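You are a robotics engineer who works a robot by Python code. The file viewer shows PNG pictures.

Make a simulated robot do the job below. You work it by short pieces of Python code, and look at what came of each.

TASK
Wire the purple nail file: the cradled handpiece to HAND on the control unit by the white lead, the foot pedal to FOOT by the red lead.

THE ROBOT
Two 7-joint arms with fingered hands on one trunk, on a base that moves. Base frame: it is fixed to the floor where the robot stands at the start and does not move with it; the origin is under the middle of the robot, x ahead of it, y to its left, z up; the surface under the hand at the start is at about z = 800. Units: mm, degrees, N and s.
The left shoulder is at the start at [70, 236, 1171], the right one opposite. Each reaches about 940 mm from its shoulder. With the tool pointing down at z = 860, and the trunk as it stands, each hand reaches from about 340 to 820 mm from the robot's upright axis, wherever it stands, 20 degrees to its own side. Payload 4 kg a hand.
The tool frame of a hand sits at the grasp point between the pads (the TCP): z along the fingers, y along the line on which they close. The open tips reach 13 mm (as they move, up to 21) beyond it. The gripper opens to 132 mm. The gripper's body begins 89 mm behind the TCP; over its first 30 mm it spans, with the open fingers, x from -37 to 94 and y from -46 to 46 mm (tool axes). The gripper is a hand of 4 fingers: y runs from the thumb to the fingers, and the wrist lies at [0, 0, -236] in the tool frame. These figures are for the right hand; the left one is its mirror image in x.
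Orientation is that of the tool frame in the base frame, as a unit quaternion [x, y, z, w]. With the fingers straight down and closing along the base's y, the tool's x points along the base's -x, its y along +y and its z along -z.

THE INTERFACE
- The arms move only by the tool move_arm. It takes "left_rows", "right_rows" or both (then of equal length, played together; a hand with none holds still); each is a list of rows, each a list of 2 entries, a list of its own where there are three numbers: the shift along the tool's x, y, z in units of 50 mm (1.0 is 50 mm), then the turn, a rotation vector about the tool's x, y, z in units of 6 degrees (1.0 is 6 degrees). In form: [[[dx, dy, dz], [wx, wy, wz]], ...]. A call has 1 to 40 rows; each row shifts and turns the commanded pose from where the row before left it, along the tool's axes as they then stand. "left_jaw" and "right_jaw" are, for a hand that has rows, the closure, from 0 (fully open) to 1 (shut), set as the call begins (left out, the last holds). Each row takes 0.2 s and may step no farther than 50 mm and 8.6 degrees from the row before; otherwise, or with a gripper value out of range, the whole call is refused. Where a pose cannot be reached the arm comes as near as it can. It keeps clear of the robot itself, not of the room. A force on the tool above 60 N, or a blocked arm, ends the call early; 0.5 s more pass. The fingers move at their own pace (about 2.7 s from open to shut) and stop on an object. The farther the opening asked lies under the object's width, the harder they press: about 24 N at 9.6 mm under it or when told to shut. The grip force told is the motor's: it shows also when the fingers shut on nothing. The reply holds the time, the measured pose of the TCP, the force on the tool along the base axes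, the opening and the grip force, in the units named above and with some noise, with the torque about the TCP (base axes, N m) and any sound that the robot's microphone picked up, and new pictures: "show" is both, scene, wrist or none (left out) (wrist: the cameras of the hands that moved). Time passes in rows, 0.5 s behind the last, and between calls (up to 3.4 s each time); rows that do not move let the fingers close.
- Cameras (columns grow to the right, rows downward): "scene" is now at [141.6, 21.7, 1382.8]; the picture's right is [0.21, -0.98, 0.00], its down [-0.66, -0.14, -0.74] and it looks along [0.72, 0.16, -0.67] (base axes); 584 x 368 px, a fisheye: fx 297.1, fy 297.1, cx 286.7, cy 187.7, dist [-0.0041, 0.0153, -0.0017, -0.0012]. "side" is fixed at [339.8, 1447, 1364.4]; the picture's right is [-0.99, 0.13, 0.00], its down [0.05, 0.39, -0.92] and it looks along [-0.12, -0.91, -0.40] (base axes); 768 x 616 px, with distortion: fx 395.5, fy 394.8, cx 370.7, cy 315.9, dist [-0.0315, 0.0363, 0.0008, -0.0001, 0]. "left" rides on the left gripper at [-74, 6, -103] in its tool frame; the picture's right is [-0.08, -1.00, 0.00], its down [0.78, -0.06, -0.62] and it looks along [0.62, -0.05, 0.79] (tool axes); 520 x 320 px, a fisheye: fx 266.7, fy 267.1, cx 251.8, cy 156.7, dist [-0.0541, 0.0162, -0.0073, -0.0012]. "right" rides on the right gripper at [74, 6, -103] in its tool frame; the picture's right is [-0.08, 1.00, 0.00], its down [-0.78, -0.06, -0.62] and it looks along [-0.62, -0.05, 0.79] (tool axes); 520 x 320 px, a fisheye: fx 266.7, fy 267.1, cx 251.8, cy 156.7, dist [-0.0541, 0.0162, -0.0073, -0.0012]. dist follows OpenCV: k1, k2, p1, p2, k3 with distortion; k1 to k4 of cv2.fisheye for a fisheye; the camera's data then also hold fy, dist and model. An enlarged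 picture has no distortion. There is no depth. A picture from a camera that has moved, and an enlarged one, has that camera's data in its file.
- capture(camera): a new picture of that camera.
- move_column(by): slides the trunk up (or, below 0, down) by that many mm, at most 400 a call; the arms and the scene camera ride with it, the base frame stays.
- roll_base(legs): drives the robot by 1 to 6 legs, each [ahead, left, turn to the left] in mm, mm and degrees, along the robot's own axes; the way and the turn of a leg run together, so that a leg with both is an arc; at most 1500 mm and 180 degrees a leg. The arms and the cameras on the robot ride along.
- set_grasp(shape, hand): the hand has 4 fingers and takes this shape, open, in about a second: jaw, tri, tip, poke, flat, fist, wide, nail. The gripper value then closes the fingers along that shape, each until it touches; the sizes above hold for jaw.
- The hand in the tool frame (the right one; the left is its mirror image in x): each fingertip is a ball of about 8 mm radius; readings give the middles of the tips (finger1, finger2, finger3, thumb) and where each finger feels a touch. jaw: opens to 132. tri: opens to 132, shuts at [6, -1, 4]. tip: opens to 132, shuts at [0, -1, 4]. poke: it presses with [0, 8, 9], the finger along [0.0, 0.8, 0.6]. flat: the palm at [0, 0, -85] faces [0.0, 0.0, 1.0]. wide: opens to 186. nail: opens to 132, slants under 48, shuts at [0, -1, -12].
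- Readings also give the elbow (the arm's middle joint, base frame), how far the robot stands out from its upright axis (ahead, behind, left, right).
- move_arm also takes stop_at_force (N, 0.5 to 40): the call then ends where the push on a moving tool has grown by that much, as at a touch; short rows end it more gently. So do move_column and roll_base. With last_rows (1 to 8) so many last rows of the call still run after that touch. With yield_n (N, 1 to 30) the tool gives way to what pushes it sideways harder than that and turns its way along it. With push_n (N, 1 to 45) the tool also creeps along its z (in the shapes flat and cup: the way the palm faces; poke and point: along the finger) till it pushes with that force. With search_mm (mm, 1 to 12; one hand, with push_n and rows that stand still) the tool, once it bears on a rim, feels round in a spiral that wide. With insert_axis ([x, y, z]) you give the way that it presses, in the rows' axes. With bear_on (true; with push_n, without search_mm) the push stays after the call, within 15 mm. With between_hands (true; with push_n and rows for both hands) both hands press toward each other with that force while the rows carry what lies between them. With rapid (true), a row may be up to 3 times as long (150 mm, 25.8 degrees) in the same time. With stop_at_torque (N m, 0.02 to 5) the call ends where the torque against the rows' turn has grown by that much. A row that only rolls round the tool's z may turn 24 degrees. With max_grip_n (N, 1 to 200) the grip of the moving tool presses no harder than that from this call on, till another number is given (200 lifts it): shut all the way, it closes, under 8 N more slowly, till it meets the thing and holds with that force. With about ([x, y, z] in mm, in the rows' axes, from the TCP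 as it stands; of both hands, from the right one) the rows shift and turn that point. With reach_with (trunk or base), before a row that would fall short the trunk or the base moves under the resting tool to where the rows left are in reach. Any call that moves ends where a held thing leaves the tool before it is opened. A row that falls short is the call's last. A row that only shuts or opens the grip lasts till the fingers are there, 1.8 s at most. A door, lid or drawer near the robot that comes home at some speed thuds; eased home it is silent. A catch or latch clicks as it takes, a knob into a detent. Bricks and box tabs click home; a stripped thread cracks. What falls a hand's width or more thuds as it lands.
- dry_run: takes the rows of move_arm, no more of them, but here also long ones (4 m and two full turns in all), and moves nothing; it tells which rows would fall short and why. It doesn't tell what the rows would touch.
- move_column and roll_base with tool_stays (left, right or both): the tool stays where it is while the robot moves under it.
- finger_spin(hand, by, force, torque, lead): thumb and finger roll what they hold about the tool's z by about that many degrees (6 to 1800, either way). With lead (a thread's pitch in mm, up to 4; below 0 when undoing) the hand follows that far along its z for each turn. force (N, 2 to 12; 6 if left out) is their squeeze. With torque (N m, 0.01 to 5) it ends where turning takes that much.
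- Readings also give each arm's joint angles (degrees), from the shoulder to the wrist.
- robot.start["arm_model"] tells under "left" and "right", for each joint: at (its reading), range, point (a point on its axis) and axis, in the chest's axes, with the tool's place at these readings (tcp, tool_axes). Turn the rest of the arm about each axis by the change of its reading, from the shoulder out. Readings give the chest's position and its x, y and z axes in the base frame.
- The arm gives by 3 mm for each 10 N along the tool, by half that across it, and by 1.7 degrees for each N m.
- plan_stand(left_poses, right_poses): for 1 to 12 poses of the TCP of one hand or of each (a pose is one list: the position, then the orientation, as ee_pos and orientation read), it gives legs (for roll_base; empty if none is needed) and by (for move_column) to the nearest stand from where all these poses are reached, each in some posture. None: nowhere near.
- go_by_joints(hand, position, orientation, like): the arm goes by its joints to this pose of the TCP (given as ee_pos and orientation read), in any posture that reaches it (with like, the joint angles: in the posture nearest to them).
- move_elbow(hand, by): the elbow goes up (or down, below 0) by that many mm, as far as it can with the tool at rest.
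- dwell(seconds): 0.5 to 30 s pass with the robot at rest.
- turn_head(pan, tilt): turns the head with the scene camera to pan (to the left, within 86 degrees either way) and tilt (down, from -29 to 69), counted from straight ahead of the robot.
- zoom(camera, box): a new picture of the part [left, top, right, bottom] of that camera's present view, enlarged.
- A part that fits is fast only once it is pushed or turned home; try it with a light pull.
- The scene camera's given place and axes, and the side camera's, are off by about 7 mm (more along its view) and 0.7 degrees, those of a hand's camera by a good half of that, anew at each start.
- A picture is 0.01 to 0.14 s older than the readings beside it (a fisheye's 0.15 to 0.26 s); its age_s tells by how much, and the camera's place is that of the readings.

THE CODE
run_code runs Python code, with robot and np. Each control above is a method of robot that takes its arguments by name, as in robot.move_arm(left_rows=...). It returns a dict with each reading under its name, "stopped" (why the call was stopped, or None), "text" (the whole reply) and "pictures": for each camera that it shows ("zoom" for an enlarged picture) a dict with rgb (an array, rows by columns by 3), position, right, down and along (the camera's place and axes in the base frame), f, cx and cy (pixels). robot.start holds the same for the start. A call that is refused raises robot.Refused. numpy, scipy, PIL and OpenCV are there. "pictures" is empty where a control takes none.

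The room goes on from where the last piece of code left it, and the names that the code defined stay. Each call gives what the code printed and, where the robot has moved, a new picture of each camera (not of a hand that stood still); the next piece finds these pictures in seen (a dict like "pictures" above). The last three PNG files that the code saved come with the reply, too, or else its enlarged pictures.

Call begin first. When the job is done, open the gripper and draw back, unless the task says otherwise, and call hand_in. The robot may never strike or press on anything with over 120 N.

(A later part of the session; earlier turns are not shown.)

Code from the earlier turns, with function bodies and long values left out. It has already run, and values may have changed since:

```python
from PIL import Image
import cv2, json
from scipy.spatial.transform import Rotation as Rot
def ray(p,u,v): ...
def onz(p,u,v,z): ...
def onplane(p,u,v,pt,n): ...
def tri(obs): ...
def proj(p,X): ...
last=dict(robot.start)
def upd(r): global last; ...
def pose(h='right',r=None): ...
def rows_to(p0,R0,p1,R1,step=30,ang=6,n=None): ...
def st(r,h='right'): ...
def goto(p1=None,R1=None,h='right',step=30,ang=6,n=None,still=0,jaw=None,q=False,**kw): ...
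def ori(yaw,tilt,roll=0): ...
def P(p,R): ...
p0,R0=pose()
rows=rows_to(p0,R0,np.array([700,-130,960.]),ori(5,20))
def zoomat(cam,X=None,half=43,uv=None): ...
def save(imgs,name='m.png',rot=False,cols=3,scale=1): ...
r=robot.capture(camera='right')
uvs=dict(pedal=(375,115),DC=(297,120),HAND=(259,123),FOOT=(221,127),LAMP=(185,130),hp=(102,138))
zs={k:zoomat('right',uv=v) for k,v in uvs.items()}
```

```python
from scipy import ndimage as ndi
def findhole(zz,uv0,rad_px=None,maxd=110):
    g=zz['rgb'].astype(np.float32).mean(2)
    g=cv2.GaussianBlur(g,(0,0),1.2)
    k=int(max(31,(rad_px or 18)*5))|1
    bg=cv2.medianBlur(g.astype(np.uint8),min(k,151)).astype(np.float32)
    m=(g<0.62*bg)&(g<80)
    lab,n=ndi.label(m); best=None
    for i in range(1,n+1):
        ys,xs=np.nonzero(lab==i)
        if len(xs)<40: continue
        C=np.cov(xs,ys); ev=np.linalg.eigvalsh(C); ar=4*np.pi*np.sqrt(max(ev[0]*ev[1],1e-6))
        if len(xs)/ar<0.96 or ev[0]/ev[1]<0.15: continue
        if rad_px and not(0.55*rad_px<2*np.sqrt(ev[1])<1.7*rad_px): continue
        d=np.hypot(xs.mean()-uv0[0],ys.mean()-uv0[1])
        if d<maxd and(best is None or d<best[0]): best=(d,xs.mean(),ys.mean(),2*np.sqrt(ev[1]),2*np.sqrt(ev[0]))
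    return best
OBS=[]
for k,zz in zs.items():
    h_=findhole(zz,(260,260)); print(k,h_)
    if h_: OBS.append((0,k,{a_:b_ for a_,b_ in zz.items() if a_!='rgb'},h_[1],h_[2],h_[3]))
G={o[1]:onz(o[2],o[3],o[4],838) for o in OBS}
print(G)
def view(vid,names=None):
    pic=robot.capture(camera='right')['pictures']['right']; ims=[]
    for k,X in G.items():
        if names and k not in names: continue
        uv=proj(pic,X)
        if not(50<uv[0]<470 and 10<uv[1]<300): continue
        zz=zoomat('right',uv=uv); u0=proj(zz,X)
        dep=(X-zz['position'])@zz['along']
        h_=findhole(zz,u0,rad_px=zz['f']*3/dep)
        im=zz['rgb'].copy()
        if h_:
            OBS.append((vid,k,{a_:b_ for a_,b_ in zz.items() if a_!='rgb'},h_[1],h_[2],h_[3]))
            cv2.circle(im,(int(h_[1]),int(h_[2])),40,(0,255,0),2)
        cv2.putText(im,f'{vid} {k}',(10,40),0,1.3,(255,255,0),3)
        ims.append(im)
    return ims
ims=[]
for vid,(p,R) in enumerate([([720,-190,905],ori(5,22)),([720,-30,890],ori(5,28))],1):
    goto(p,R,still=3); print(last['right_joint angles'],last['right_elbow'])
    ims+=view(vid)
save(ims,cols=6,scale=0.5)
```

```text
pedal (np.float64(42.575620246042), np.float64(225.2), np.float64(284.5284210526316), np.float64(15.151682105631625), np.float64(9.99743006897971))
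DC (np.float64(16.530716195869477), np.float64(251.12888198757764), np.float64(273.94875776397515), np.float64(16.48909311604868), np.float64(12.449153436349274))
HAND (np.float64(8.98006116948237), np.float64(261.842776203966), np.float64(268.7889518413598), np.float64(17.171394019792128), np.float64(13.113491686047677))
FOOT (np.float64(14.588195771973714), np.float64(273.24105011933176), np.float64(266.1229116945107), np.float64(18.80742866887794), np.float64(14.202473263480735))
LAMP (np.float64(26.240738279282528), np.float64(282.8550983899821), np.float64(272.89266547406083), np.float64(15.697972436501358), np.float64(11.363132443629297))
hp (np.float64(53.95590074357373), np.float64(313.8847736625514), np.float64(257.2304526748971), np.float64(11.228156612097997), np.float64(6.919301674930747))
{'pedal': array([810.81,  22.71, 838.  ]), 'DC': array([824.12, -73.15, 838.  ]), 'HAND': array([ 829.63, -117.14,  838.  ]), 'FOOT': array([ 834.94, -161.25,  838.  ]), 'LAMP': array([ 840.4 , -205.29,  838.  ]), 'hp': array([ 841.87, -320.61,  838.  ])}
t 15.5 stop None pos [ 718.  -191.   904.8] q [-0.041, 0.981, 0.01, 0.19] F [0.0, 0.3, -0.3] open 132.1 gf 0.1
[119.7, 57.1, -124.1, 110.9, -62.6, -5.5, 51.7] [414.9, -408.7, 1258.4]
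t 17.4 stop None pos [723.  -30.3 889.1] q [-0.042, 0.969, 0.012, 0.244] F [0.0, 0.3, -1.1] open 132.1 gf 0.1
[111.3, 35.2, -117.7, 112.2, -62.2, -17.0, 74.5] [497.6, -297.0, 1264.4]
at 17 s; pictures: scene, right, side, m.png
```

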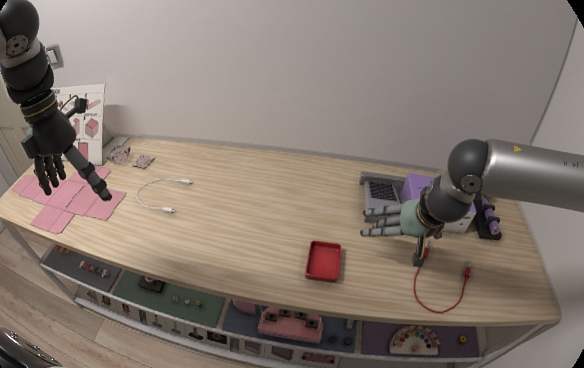

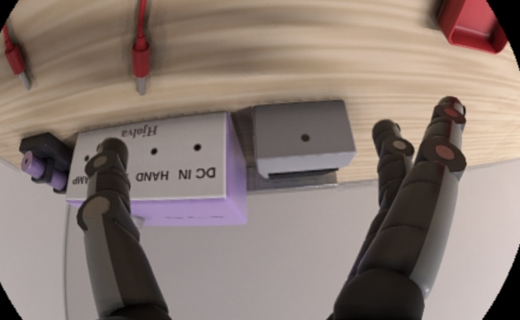

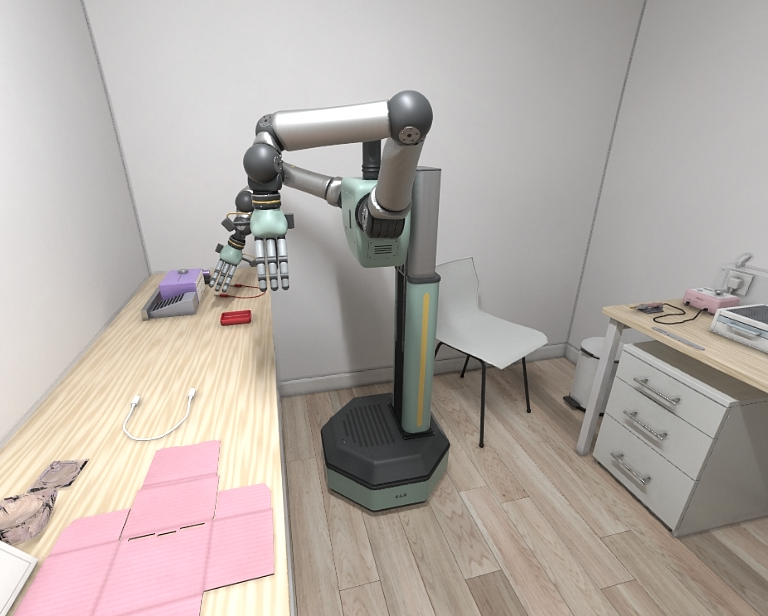

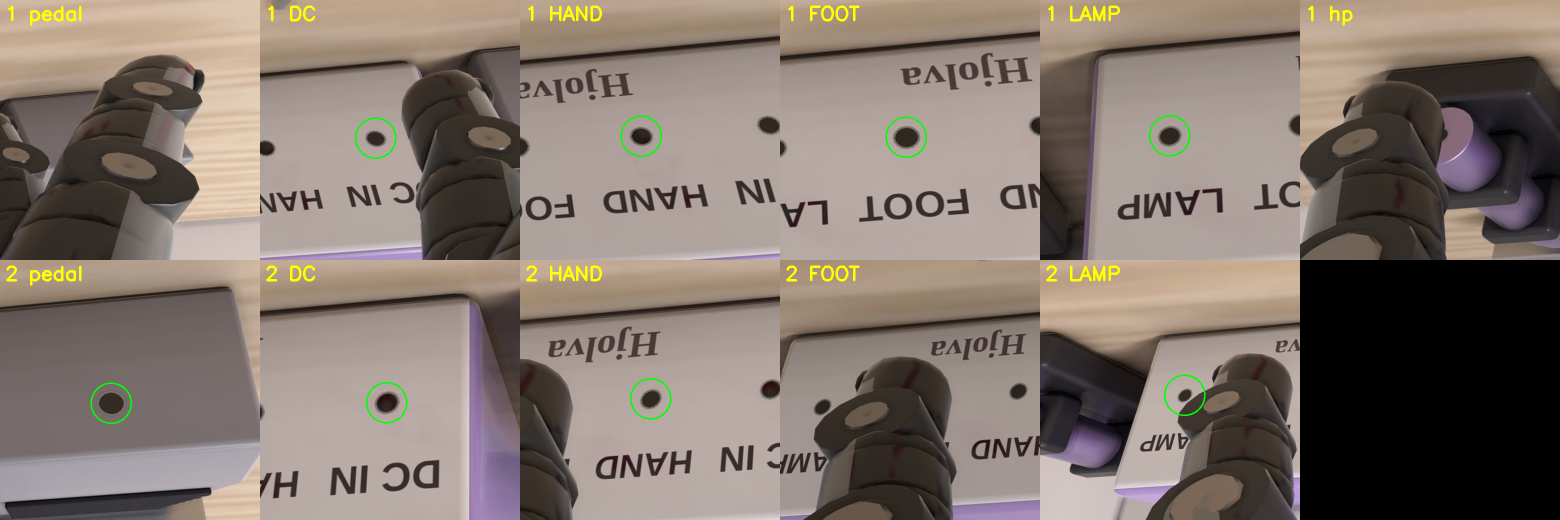

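```python
ims=[]
for vid,(p,R) in enumerate([([720,-60,900],ori(-20,20)),([745,-120,900],ori(5,0)),([730,-140,890],ori(5,25,28)),([720,-130,900],ori(32,18)),([730,-210,905],ori(-20,18,-20))],3):
    goto(p,R,still=4); print(last['right_joint angles'],last['right_elbow'],last['chest position'])
    ims+=view(vid)
    if last['right_elbow'][1]<-440: break
save(ims,cols=6,scale=0.5)
```

```text
t 19.3 stop None pos [718.4 -57.7 900.9] q [0.171, 0.97, -0.034, 0.17] F [-0.7, -0.1, 0.0] open 132.1 gf 0.1
[113.2, 29.5, -117.2, 103.5, -73.2, -3.8, 96.8] [505.7, -267.6, 1277.7] [111.4, 81.5, 1169.0]
t 21.4 stop None pos [ 746.9 -119.1  899.2] q [-0.044, 0.999, 0.002, 0.001] F [0.7, 0.0, 0.0] open 132.1 gf 0.0
[113.2, 30.9, -123.6, 80.3, -71.9, 22.9, 47.3] [504.8, -273.3, 1277.0] [111.8, 81.2, 1168.5]
t 23.7 stop None pos [ 728.5 -143.3  890.6] q [0.011, 0.95, 0.242, 0.198] F [-0.8, -0.3, -0.1] open 132.1 gf 0.1
[106.9, 68.3, -116.1, 107.9, -41.8, 5.9, 47.9] [376.7, -445.3, 1202.2] [110.0, 80.0, 1171.1]
at 24 s; pictures: scene, right, side, m.png
```

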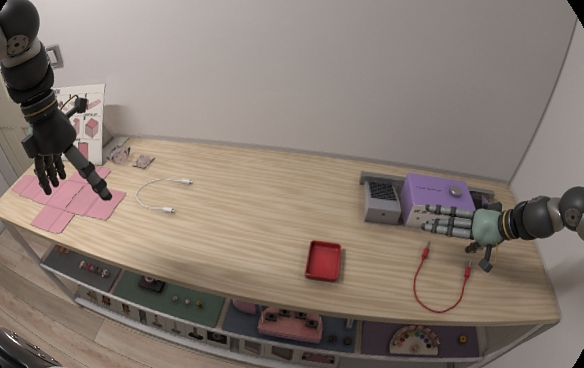

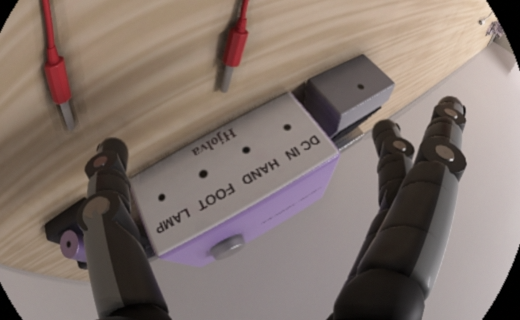

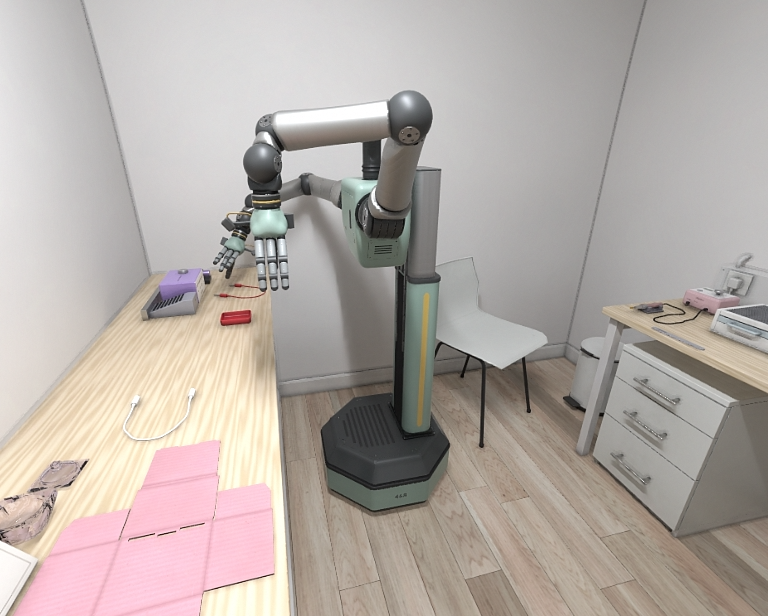

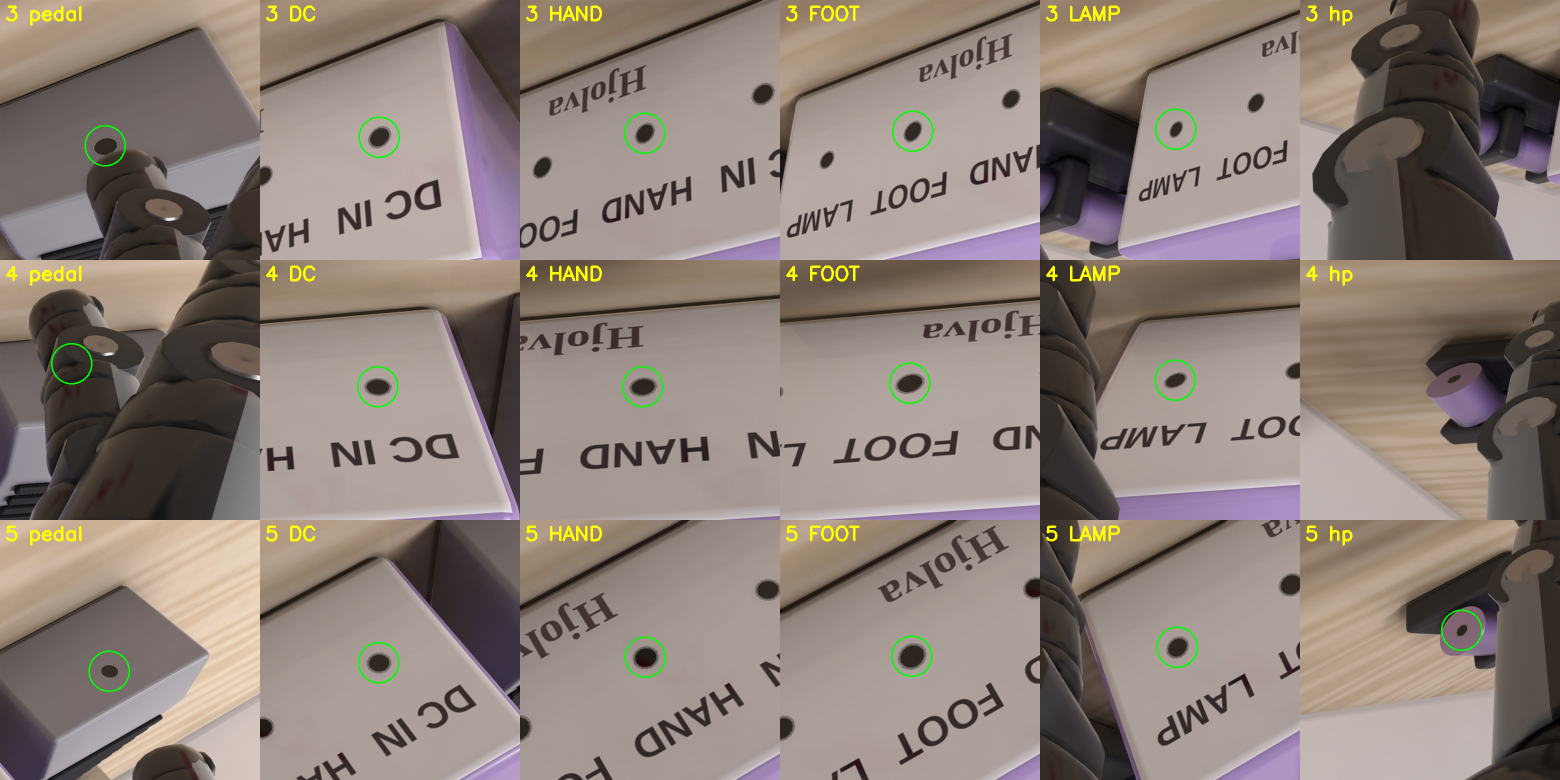

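```python
OBS=[o for o in OBS if not(o[0]==4 and o[1]=='pedal')]
ims=[]
for vid,(p,R) in enumerate([([720,-90,900],ori(30,18,-10)),([740,-270,905],ori(-5,18,-25)),([750,-310,895],ori(5,28,-15))],6):
    goto(p,R,still=4); print(last['right_joint angles'],last['right_elbow'],last['chest position'])
    ims+=view(vid)
    if last['right_elbow'][1]<-440: break
save(ims,cols=6,scale=0.5)
```

```text
t 26.2 stop None pos [719.8 -88.7 899.8] q [-0.267, 0.946, -0.041, 0.177] F [-0.9, 0.2, -0.9] open 132.1 gf 0.0
[115.9, 40.7, -121.1, 109.4, -63.2, -5.7, 39.9] [474.6, -330.4, 1278.0] [110.2, 82.7, 1171.7]
t 28.5 stop None pos [ 740.2 -270.5  905.7] q [0.008, 0.965, -0.22, 0.14] F [-1.3, -0.8, -0.1] open 132.1 gf 0.0
[117.2, 40.2, -129.4, 97.2, -79.8, -9.7, 58.9] [475.5, -327.5, 1281.8] [111.6, 81.3, 1170.6]
t 30.8 stop None pos [ 750.1 -309.7  895.3] q [-0.071, 0.959, -0.118, 0.246] F [0.2, 0.2, -0.2] open 132.1 gf 0.1
[115.5, 64.8, -123.1, 106.2, -64.1, -21.4, 34.2] [388.4, -434.1, 1227.1] [110.1, 81.2, 1171.0]
at 31 s; pictures: scene, right, side, m.png
```

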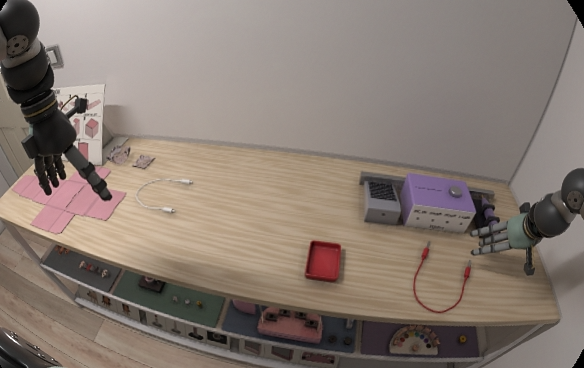

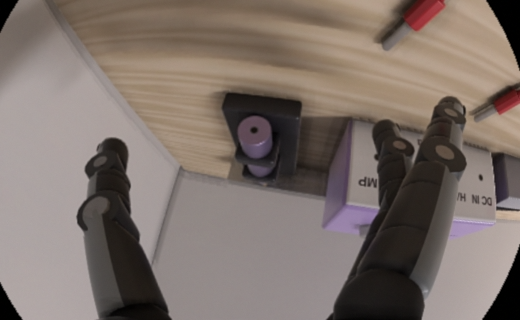

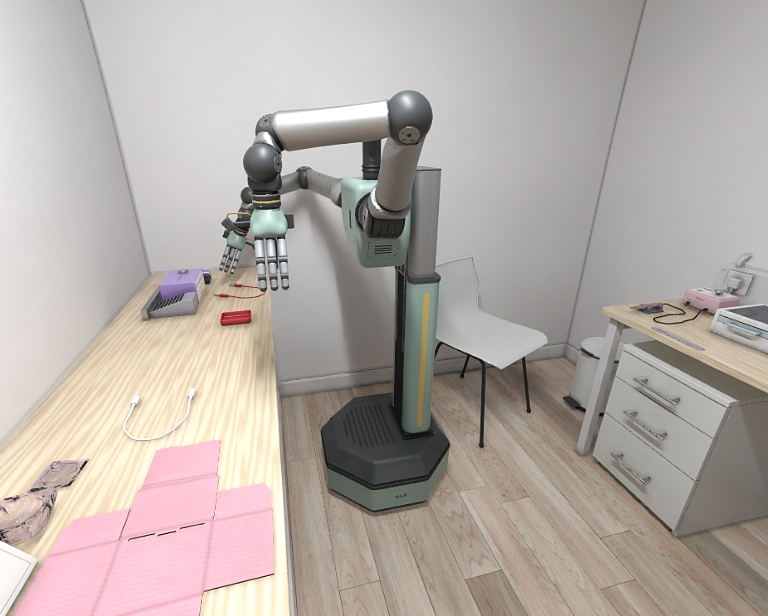

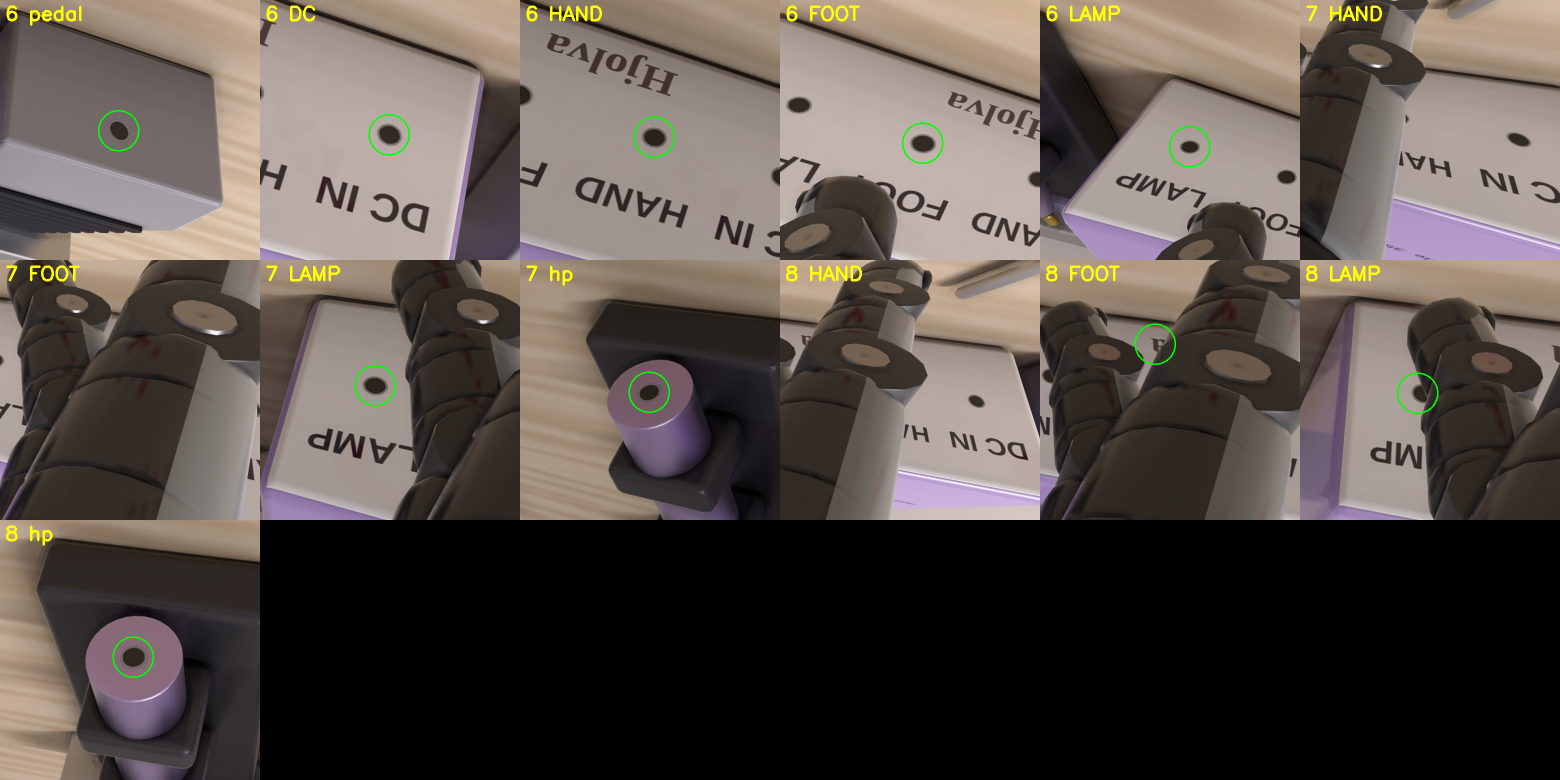

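```python
from scipy.optimize import least_squares
OBS=[o for o in OBS if not(o[0]==8 and o[1] in('FOOT','LAMP'))]
names=list(G.keys())
def corr(p,cal):
    Rc=np.array([p['right'],p['down'],p['along']]).T
    q=dict(p); R2=Rc@Rot.from_rotvec(np.radians(cal[3:6])).as_matrix()
    q['position']=np.array(p['position'])+Rc@cal[:3]
    q['right'],q['down'],q['along']=R2.T
    return q
def res(x,prior=True):
    cal=x[:6]; Xs=x[6:].reshape(-1,3); out=[]
    for vid,k,p,u,v,rad in OBS:
        q=corr(p,cal); X=Xs[names.index(k)]
        o,d=ray(q,u,v); e=(X-o)-d*((X-o)@d)
        out+=list(e/0.3)
    if prior: out+=list(cal[:3]/3)+list(cal[3:]/0.4)
    return np.array(out)
x0=np.r_[np.zeros(6),np.array([G[k] for k in names]).ravel()]
sol=least_squares(res,x0,loss='soft_l1')
CAL=sol.x[:6]; print('cal',CAL)
cov=np.linalg.inv(sol.jac.T@sol.jac); print('sd',np.sqrt(np.diag(cov)))
SO={k:sol.x[6:].reshape(-1,3)[i] for i,k in enumerate(names)}
for k in names:
    ds=[2*o[5]*((SO[k]-o[2]['position'])@o[2]['along'])/o[2]['f'] for o in OBS if o[1]==k]
    print(k,SO[k],'dia',np.round(ds,1))
e=res(sol.x,False).reshape(-1,3)*0.3
for o,ee in zip(OBS,e): print(o[0],o[1],ee)
d=SO['DC']-SO['LAMP']; print('yaw',np.degrees(np.arctan2(-d[0],d[1])))
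```

```text
cal [ 6.76 -2.5   1.58 -0.12 -1.52  0.3 ]
sd [0.72 0.67 0.43 0.13 0.17 0.06 0.83 0.45 0.6  0.83 0.33 0.58 0.82 0.28 0.57 0.63 0.29 0.48 0.63 0.32 0.48 1.04 0.48 0.69]
pedal [811.48  19.83 837.71] dia [7.9 7.6 8.6 7.7 7.5]
DC [821.57 -75.51 838.88] dia [6.6 7.2 6.7 6.6 6.8 6.7 6.6]
HAND [ 825.8  -119.11  839.3 ] dia [6.6 7.  6.8 6.7 6.8 6.8 7. ]
FOOT [ 830.74 -162.7   839.13] dia [7.4 7.6 7.5 7.7 7.7 8.1]
LAMP [ 834.44 -206.42  839.91] dia [6.7 6.6 7.  6.7 7.1 7.  7.7 7.5]
hp [ 832.14 -318.13  841.53] dia [6.6 7.8 6.4 6.4]
0 pedal [0.23 0.16 0.4 ]
0 DC [ 0.23 -0.46  0.15]
0 HAND [ 0.15 -0.8   0.14]
0 FOOT [ 0.09 -0.88  0.27]
0 LAMP [-0.12 -1.25  0.35]
0 hp [-0.09 -0.3   0.19]
1 DC [-0.53  0.68 -0.27]
1 HAND [-0.45  0.48 -0.49]
1 FOOT [-0.39  0.17 -0.62]
1 LAMP [-0.31  0.02 -0.54]
2 pedal [-0.37  0.12 -0.66]
2 DC [-0.12  0.37 -0.41]
2 HAND [ 0.05  0.54 -0.38]
2 LAMP [ 0.56  0.88 -0.31]
3 pedal [ 0.37 -0.33  0.43]
3 DC [-0.   -0.79  0.38]
3 HAND [-0.15 -0.78  0.42]
3 FOOT [-0.01 -0.25  0.27]
3 LAMP [-0.21 -0.5   0.41]
4 DC [ 0.76 -0.02  0.7 ]
4 HAND [ 0.46 -0.07  0.44]
4 FOOT [0.35 0.16 0.3 ]
4 LAMP [0.02 0.01 0.02]
5 pedal [-0.31  0.28 -0.05]
5 DC [-0.13  0.26 -0.02]
5 HAND [-0.05  0.2  -0.  ]
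5 FOOT [-0.07  0.06 -0.13]
5 LAMP [-0.03 -0.14 -0.02]
5 hp [ 0.48  0.69 -0.02]
6 pedal [ 0.04 -0.28 -0.23]
6 DC [-0.06 -0.14 -0.14]
6 HAND [-0.06 -0.02 -0.09]
6 FOOT [-0.09  0.14 -0.2 ]
6 LAMP [ 0.04  0.16 -0.04]
7 LAMP [0.1  0.39 0.19]
7 hp [-0.13 -0.15 -0.08]
8 hp [-0.03  0.06 -0.07]
yaw 5.61526316784289
at 31 s; pictures: none, as the robot has not moved
```

```python
def cz(X,half=60,cam='right'):
    pic=robot.capture(camera=cam)['pictures'][cam]
    if cam=='right': pic=corr(pic,CAL)
    zz=zoomat(cam,uv=proj(pic,X),half=half)
    return corr(zz,CAL) if cam=='right' else zz
goto([735,-150,890],ori(0,0),still=4); print(last['right_joint angles'],last['right_elbow'])
goto([700,-115,870],ori(-10,0),still=4); print(last['right_joint angles'],last['right_elbow'])
A1=cz([745,-107,807],half=65)
goto([745,-100,870],ori(-10,0,0),still=4)
A2=cz([745,-107,807],half=75)
save([A1,A2])
```

```text
t 33.6 stop None pos [ 733.1 -149.7  890.3] q [-0.002, 1.0, 0.001, 0.0] F [-0.2, 0.5, 0.5] open 132.1 gf 0.3
[110.2, 37.1, -118.8, 83.3, -75.5, 17.7, 49.4] [496.0, -309.5, 1259.5]
t 34.9 stop None pos [ 699.2 -115.5  870.5] q [0.088, 0.996, -0.001, -0.002] F [-0.5, -0.1, 0.0] open 132.1 gf 0.0
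[110.1, 36.7, -119.4, 92.3, -72.3, 15.3, 69.0] [496.9, -306.9, 1253.8]
t 36.2 stop None pos [748.5 -99.5 869.4] q [0.088, 0.996, 0.001, 0.004] F [-0.5, -1.1, 0.3] open 132.1 gf 0.1
at 36 s; pictures: scene, right, side, m.png
```

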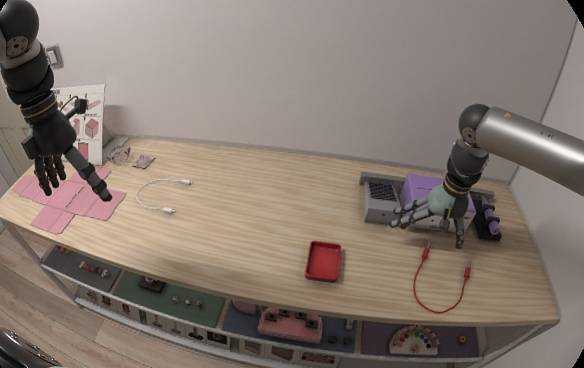

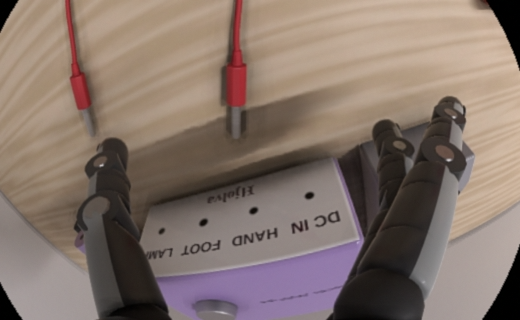

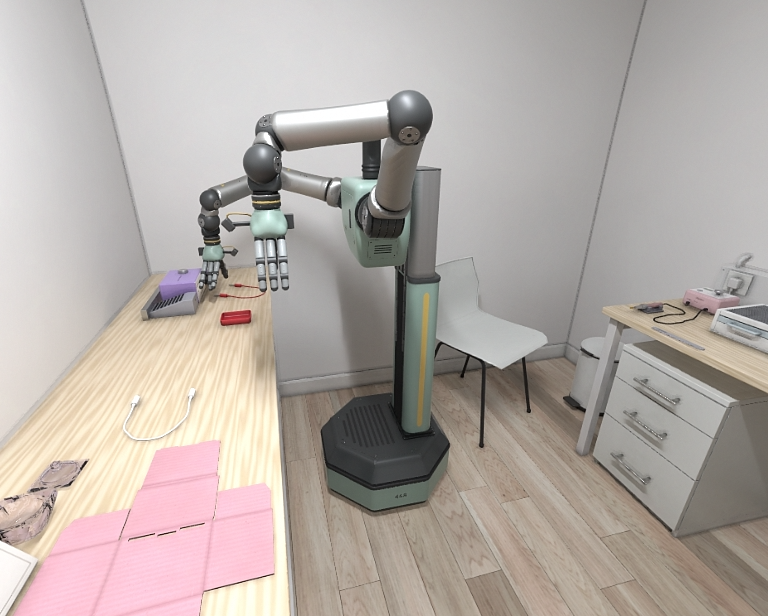

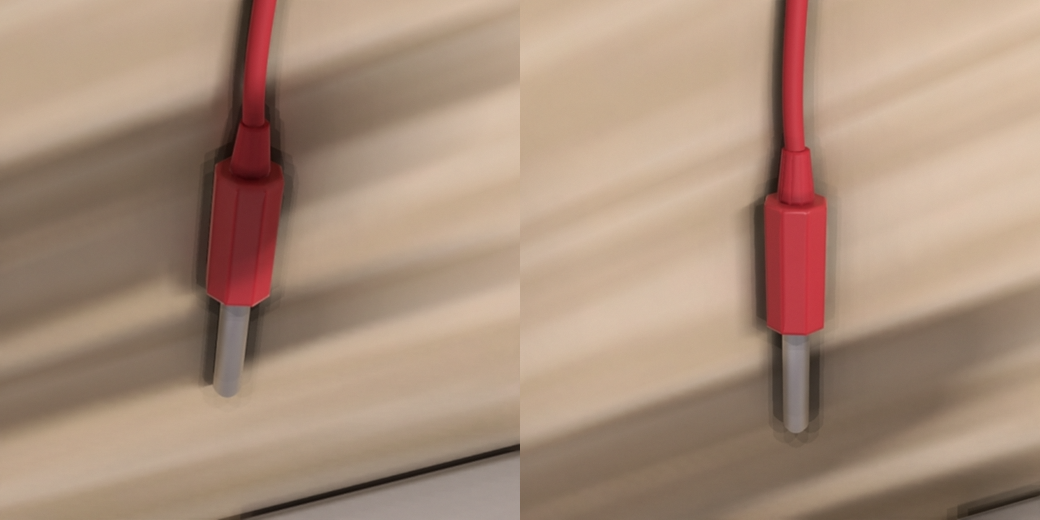

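```python
for n,pa,pb in [('topfrontL',(225,305),(783-520,334)),('topfrontR',(251,306),(808-520,334)),('toprearL',(237,179),(784-520,209)),('toprearR',(266,181),(811-520,209)),('tip',(226,390),(796-520,426)),('boot',(255,124),(795-520,149))]:
    print(n,*tri([(A1,*pa),(A2,*pb)]))
print('width',np.linalg.norm(onz(A2,765-520,260,809)-onz(A2,827-520,260,809)),'pin',np.linalg.norm(onz(A2,783-520,390,807)-onz(A2,809-520,390,807)))
r=goto([720,-100,900],ori(-10,0,0),still=1)
r=upd(robot.set_grasp(shape='nail',hand='right'))
for j in [0.64,0.8,0.9]:
    r=goto(n=1,jaw=j,still=10); print(j,r['right_fingertips'])
    if j==0.8:
        B1=zoomat('right',uv=(250,150),half=100); B2=cz(pose()[0]+[0,0,30],half=45,cam='scene')
B3=zoomat('right',uv=(250,150),half=100); B4=cz(pose()[0]+[0,0,30],half=45,cam='scene')
save([B1,B2,B3,B4],cols=2)
```

```text
topfrontL [ 756.11 -114.11  802.72] [1.1 1.1]
topfrontR [ 757.73 -108.65  802.67] [1.3 1.3]
toprearL [ 729.7  -105.38  797.93] [0.92 0.92]
toprearR [730.96 -99.72 798.97] [1.07 1.07]
tip [ 785.81 -120.74  796.24] [1.06 1.06]
boot [718.22 -99.22 798.97] [1.01 1.01]
width 13.139291497646193 pin 6.244735317257731
t 37.2 stop None pos [ 719.4 -100.   900.6] q [0.088, 0.996, -0.001, -0.002] F [0.2, 0.2, 0.3] open 132.1 gf 0.1
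t 42.3 stop None pos [719.1 -99.9 900.8] q [0.088, 0.996, -0.001, -0.002] F [0.2, -0.4, -0.4] open 48.8 gf 0.0
0.64 [[22.5, 100.9, -9.7], [0.3, 31.6, -11.3], [-22.7, 101.0, -10.7], [0.0, -33.1, -12.1]]
t 45.5 stop None pos [719.1 -99.9 900.8] q [0.088, 0.996, -0.001, -0.002] F [-0.8, -0.6, 1.1] open 25.9 gf 0.0
0.8 [[22.3, 102.2, -12.5], [-0.3, 21.0, -11.0], [-24.2, 102.3, -12.2], [-0.2, -23.4, -11.8]]
t 48.5 stop None pos [719.1 -99.9 900.8] q [0.088, 0.996, -0.001, -0.002] F [-0.7, -0.5, -0.8] open 12.7 gf 0.2
0.9 [[22.7, 103.4, -11.5], [-0.1, 13.6, -10.7], [-23.0, 103.1, -11.8], [0.4, -16.1, -12.6]]
at 49 s; pictures: scene, right, side, m.png
```

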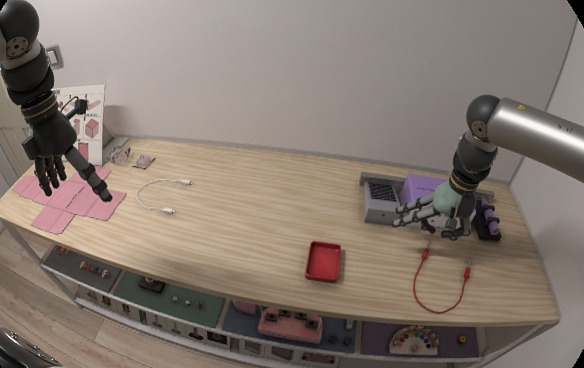

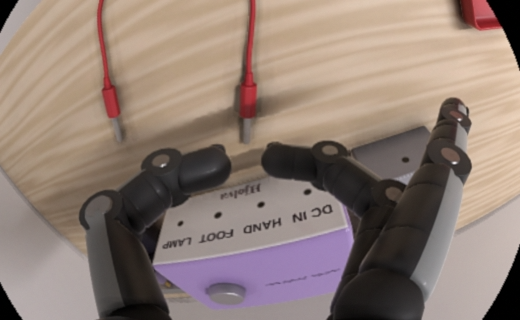

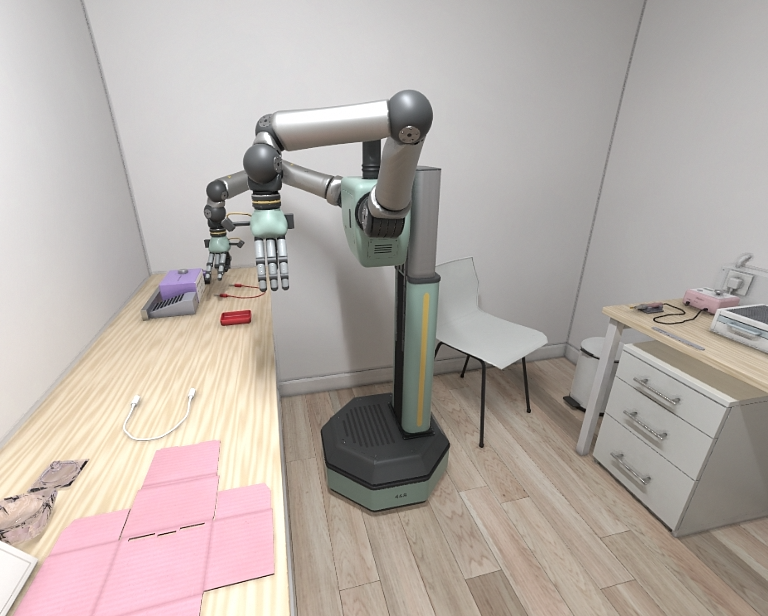

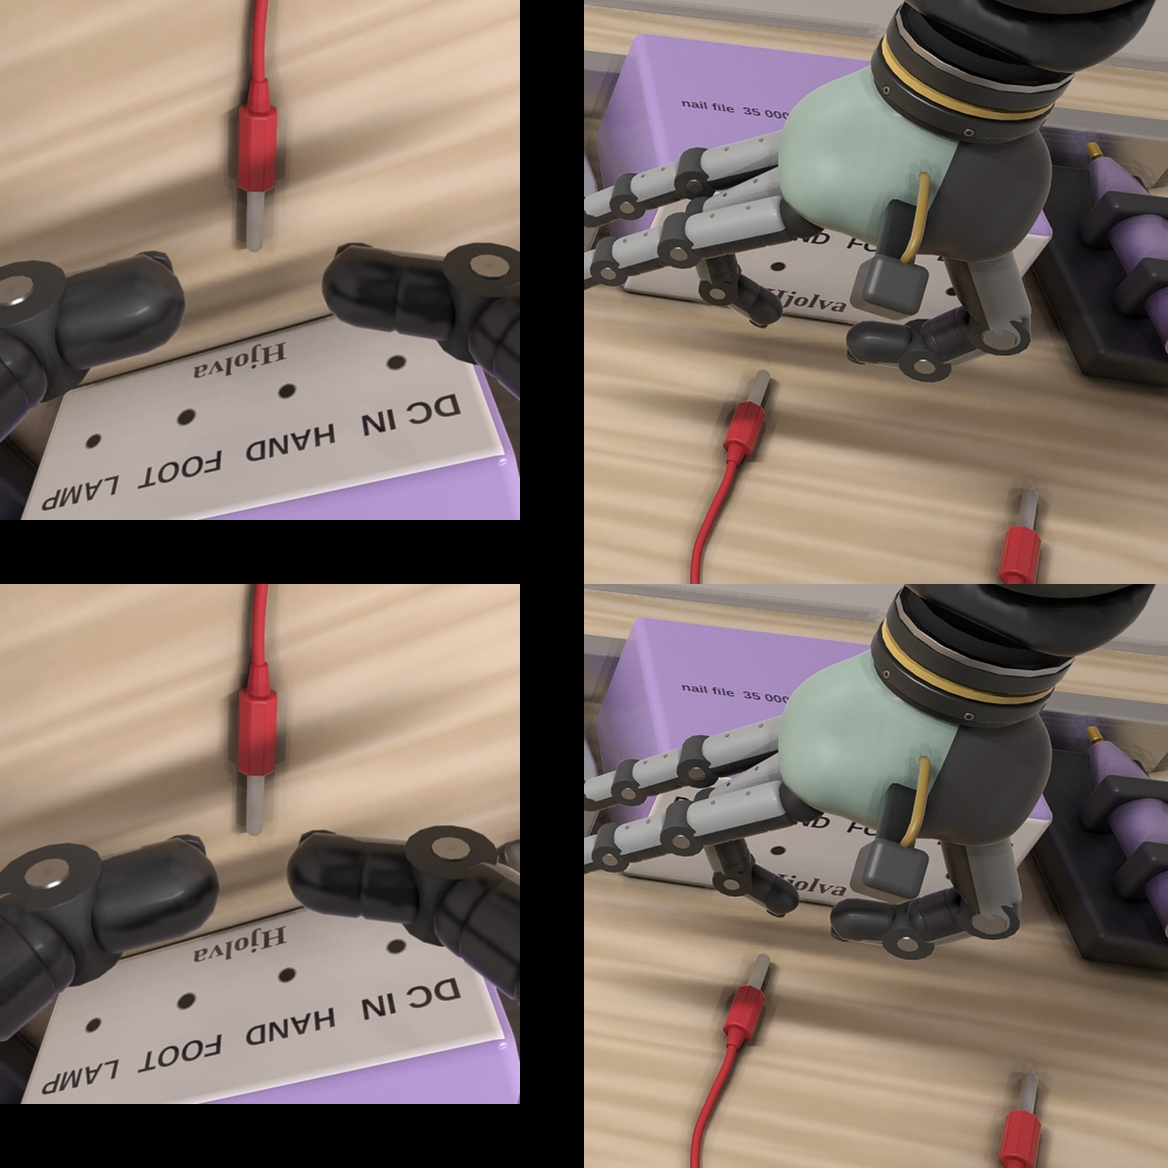

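```python
r=upd(robot.set_grasp(shape='tip',hand='right'))
r=goto([700,-110,890],ori(0,15,0),jaw=0.0)
for i in range(8):
    r=upd(robot.dwell(seconds=0.5)); print(r['t'],r['right_ee_pos'],r['right_orientation'],r['chest position'],r['robot x, y, heading'])
for i in range(4):
    p_=robot.capture(camera='right')['pictures']['right']; print(p_['position'],p_['along'].tolist(),p_['right'].tolist())
```

```text
t 50.7 stop None pos [ 698.3 -110.2  890.4] q [-0.001, 0.992, 0.001, 0.13] F [-0.2, -0.2, 0.0] open 131.9 gf 0.1
51.2 [698.3, -110.0, 890.3] [-0.001, 0.992, 0.001, 0.129] [111.2, 80.2, 1172.0] [108.6, 78.4, 5.1]
51.7 [698.5, -109.9, 890.3] [-0.001, 0.992, 0.001, 0.129] [111.3, 80.3, 1172.0] [108.6, 78.4, 5.1]
52.2 [698.5, -109.8, 890.3] [-0.001, 0.992, 0.001, 0.129] [111.3, 80.3, 1172.0] [108.6, 78.4, 5.1]
52.7 [698.5, -109.9, 890.3] [-0.001, 0.992, 0.001, 0.129] [111.3, 80.3, 1172.0] [108.6, 78.4, 5.1]
53.2 [698.5, -109.9, 890.3] [-0.001, 0.992, 0.001, 0.129] [111.3, 80.3, 1172.0] [108.6, 78.4, 5.1]
53.7 [698.5, -109.9, 890.3] [-0.001, 0.992, 0.001, 0.129] [111.3, 80.3, 1172.0] [108.6, 78.4, 5.1]
54.2 [698.5, -109.9, 890.3] [-0.001, 0.992, 0.001, 0.129] [111.3, 80.3, 1172.0] [108.6, 78.4, 5.1]
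54.7 [698.5, -109.9, 890.3] [-0.001, 0.992, 0.001, 0.129] [111.3, 80.3, 1172.0] [108.6, 78.4, 5.1]
[ 601.3 -104.7  971.3] [0.7966, -0.0451, -0.6028] [0.0736, 0.997, 0.0227]
[ 601.3 -104.7  971.3] [0.7966, -0.0451, -0.6028] [0.0736, 0.997, 0.0227]
[ 601.3 -104.7  971.3] [0.7966, -0.0451, -0.6028] [0.0736, 0.997, 0.0227]
[ 601.3 -104.7  971.3] [0.7966, -0.0451, -0.6028] [0.0736, 0.997, 0.0227]
at 55 s; pictures: scene, right, side
```

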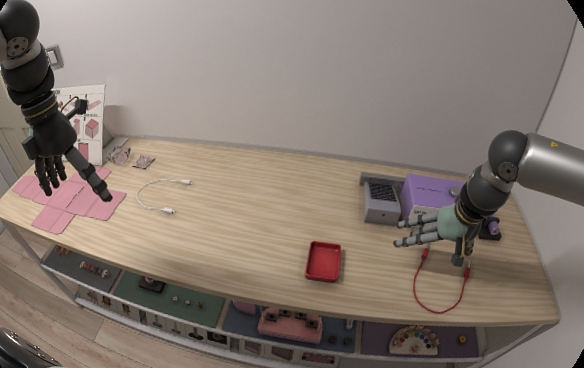

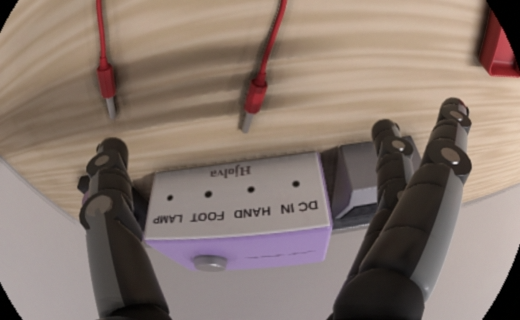

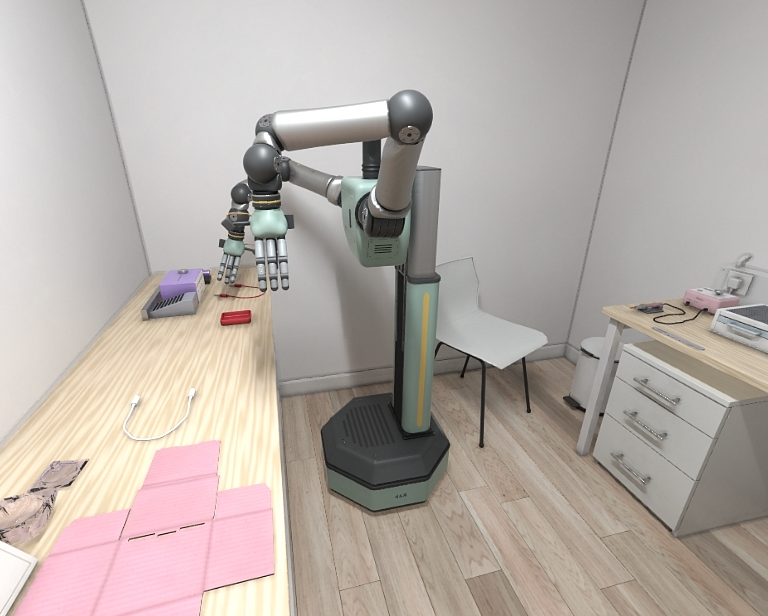

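```python
G=dict(SO)
n0=len(OBS); ims=view(9,['DC','HAND','FOOT','LAMP'])
for o in OBS[n0:]:
    q=corr(o[2],CAL); oo,d=ray(q,o[3],o[4]); X=SO[o[1]]; print(o[1],(X-oo)-d*((X-oo)@d))
A3=cz([745,-107,807],half=65)
r=goto([690,-180,850],ori(0,10,5),jaw=0.78,still=2)
p0,R0=pose()
r=goto([690,-180,795],ori(0,10,5),step=3,stop_at_force=2.5)
def tips(h='right',r=None):
    r=r or last; p,R=pose(h,r); return p+R.apply(np.array(r[h+'_fingertips']))
print(tips()); print(r['text'])
r=upd(robot.dwell(seconds=1)); print(r['right_mean force'],r['right_ee_pos'])
B=cz(tips()[[1,3]].mean(0),half=90)
goto(pose()[0]+[0,0,30])
save([A3,B])
```

```text
DC [ 0.17 -0.1   0.27]
HAND [ 0.12 -0.01  0.21]
FOOT [ 0.08  0.29 -0.  ]
LAMP [0.1  0.18 0.02]
t 56.9 stop None pos [ 692.3 -179.5  847.8] q [0.002, 0.995, 0.044, 0.09] F [-0.5, -0.3, -0.2] open 34.2 gf 0.1
t 60.0 stop stopped in row 13 (right hand): the force on the tool changed by as much as was asked; the commanded pose now lies on the row's line, as far along as the tool got pos [ 689.9 -180.8  818.7] q [0.002, 0.995, 0.043, 0.086] F [0.5, 0.5, -0.1] open 28.6 gf 0.0
[[ 664.53  -81.54  832.88]
 [ 691.17 -157.86  815.82]
 [ 710.81  -80.79  841.13]
 [ 690.12 -204.49  814.13]]
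t: 60.0
left_ee_pos: [450.3, 564.3, 1092.0]
left_orientation: [-0.045, 0.999, -0.001, -0.001]
left_wrist_force: [0.3, 0.4, 0.3]
left_torque: [-0.02, -0.04, -0.01]
left_opening: 131.9
left_gripper_force: 0.1
left_shape: jaw
left_fingertips: [[-23.0, 74.4, 4.9], [0.5, 74.2, 4.0], [23.2, 73.6, 5.2], [-0.2, -75.7, 3.9]]
left_joint angles: [3.9, 133.7, 4.8, 114.8, -76.3, 42.8, -149.5]
left_elbow: [145.1, 570.9, 1411.0]
right_ee_pos: [689.9, -180.8, 818.7]
right_orientation: [0.002, 0.995, 0.043, 0.086]
right_wrist_force: [0.5, 0.5, -0.1]
right_torque: [-0.02, 0.02, -0.01]
right_opening: 28.6
right_gripper_force: 0.0
right_shape: tip
right_fingertips: [[23.7, 100.2, -9.8], [-0.5, 22.6, 5.0], [-23.3, 101.5, -9.9], [0.3, -24.0, 2.5]]
right_joint angles: [109.0, 53.5, -125.1, 103.7, -58.5, 1.2, 54.1]
right_elbow: [441.8, -387.2, 1228.4]
right joints allow a turn about the tool's z of: [120.0, -230.0]
trunk travel left (down, up): [-652.0, 288.0]
robot x, y, heading: [108.6, 78.4, 5.1]
stands out: [596.0, 288.0, 567.0, 582.0]
chest position: [112.2, 80.4, 1170.0]
chest axes: [[0.9959, 0.0905, -0.0028], [-0.0905, 0.9959, -0.0002], [0.0028, 0.0005, 1.0]]
head pan, tilt: [12.3, 42.0]
stopped in row 13 (right hand): the force on the tool changed by as much as was asked; the commanded pose now lies on the row's line, as far along as the tool got
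[0.22, -0.09, -0.15] [689.9, -180.9, 818.8]
t 61.6 stop None pos [ 691.4 -180.6  848. ] q [0.003, 0.995, 0.043, 0.087] F [-0.6, -0.3, 0.5] open 28.6 gf 0.1
at 62 s; pictures: scene, right, side, m.png
```

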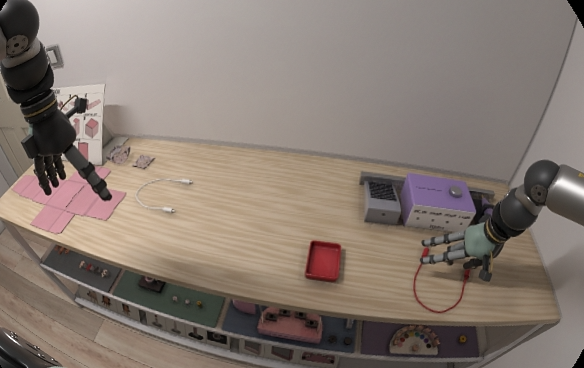

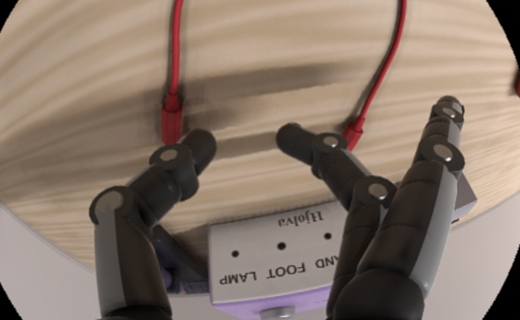

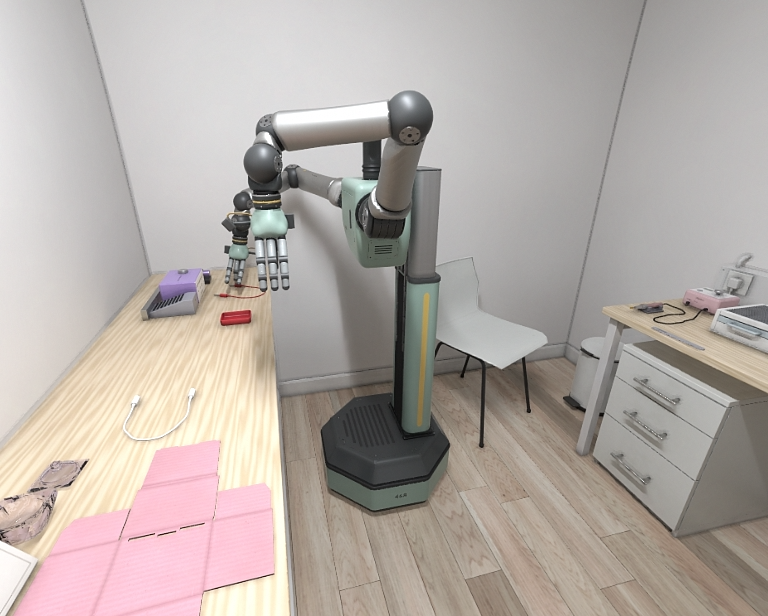

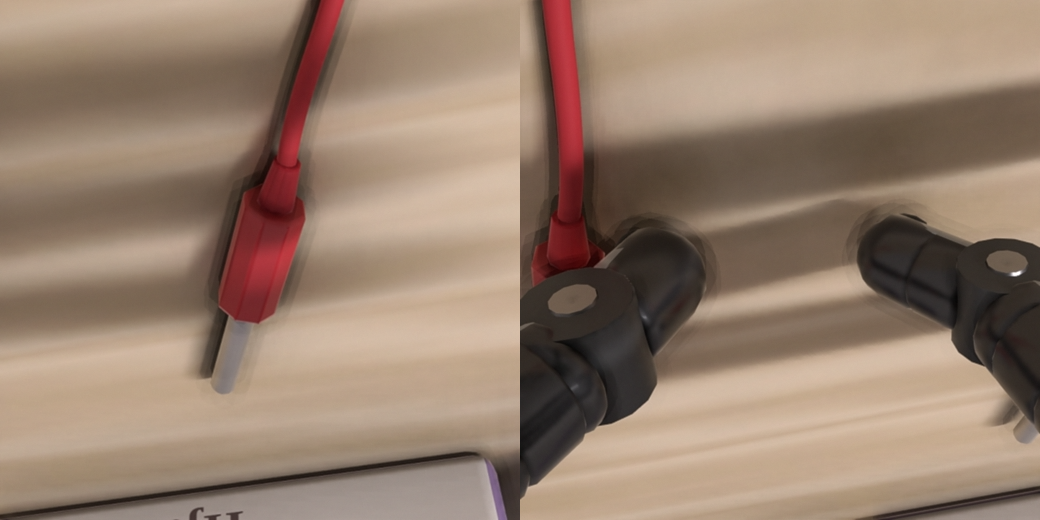

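```python
for n,pa,pb,pc in [('topfrontL',(225,305),(783-520,334),(235,321)),('topfrontR',(251,306),(808-520,334),(260,323)),('toprearL',(237,179),(784-520,209),(259,214)),('tip',(226,390),(796-520,426),(223,386))]:
    print(n,*tri([(A1,*pa),(A3,*pc)]),*tri([(A2,*pb),(A3,*pc)]))
    zt=806.5 if n=='tip' else 813
    print('   onz',onz(A1,*pa,zt),onz(A2,*pb,zt),onz(A3,*pc,zt))
r=upd(robot.dwell(seconds=1))
T=[]
for i in range(6):
    r=upd(robot.dwell(seconds=0.5)); T.append(tips())
T=np.mean(T,0); print(T)
zz=zoomat('right',uv=(245,140),half=90); q=corr(zz,CAL)
im=zz['rgb'].copy()
for X in T[[1,3]]:
    for pp,col in((zz,(255,0,0)),(q,(0,255,0))):
        uv=proj(pp,X); rr=pp['f']*8.5/((X-pp['position'])@pp['along'])
        cv2.circle(im,(int(uv[0]),int(uv[1])),int(rr),col,1)
save([im],scale=2)
```

```text
topfrontL [ 744.58 -112.77  818.54] [0.04 0.04] [ 753.17 -112.67  808.85] [1.09 1.09]
   onz [ 748.83 -113.63  813.  ] [ 750.73 -110.61  813.  ] [ 749.84 -113.28  813.  ]
topfrontR [ 746.18 -107.77  818.25] [0.31 0.31] [ 754.73 -107.17  808.59] [1. 1.]
   onz [ 750.4  -108.68  813.  ] [ 752.17 -105.31  813.  ] [ 751.05 -107.81  813.  ]
toprearL [ 721.   -105.12  813.57] [0.32 0.32] [ 727.91 -104.67  804.03] [1.29 1.29]
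   onz [ 721.23 -104.86  813.  ] [ 724.69 -101.8   813.  ] [ 721.57 -105.45  813.  ]
tip [ 772.7  -118.84  811.28] [0.2 0.2] [ 782.1  -119.05  801.97] [0.89 0.89]
   onz [ 777.16 -119.89  806.5 ] [ 778.8  -116.98  806.5 ] [ 777.77 -119.28  806.5 ]
[[ 666.26  -81.34  861.68]
 [ 692.91 -157.66  844.62]
 [ 712.54  -80.59  869.93]
 [ 691.85 -204.29  842.93]]
at 66 s; pictures: scene, side, m.png
```

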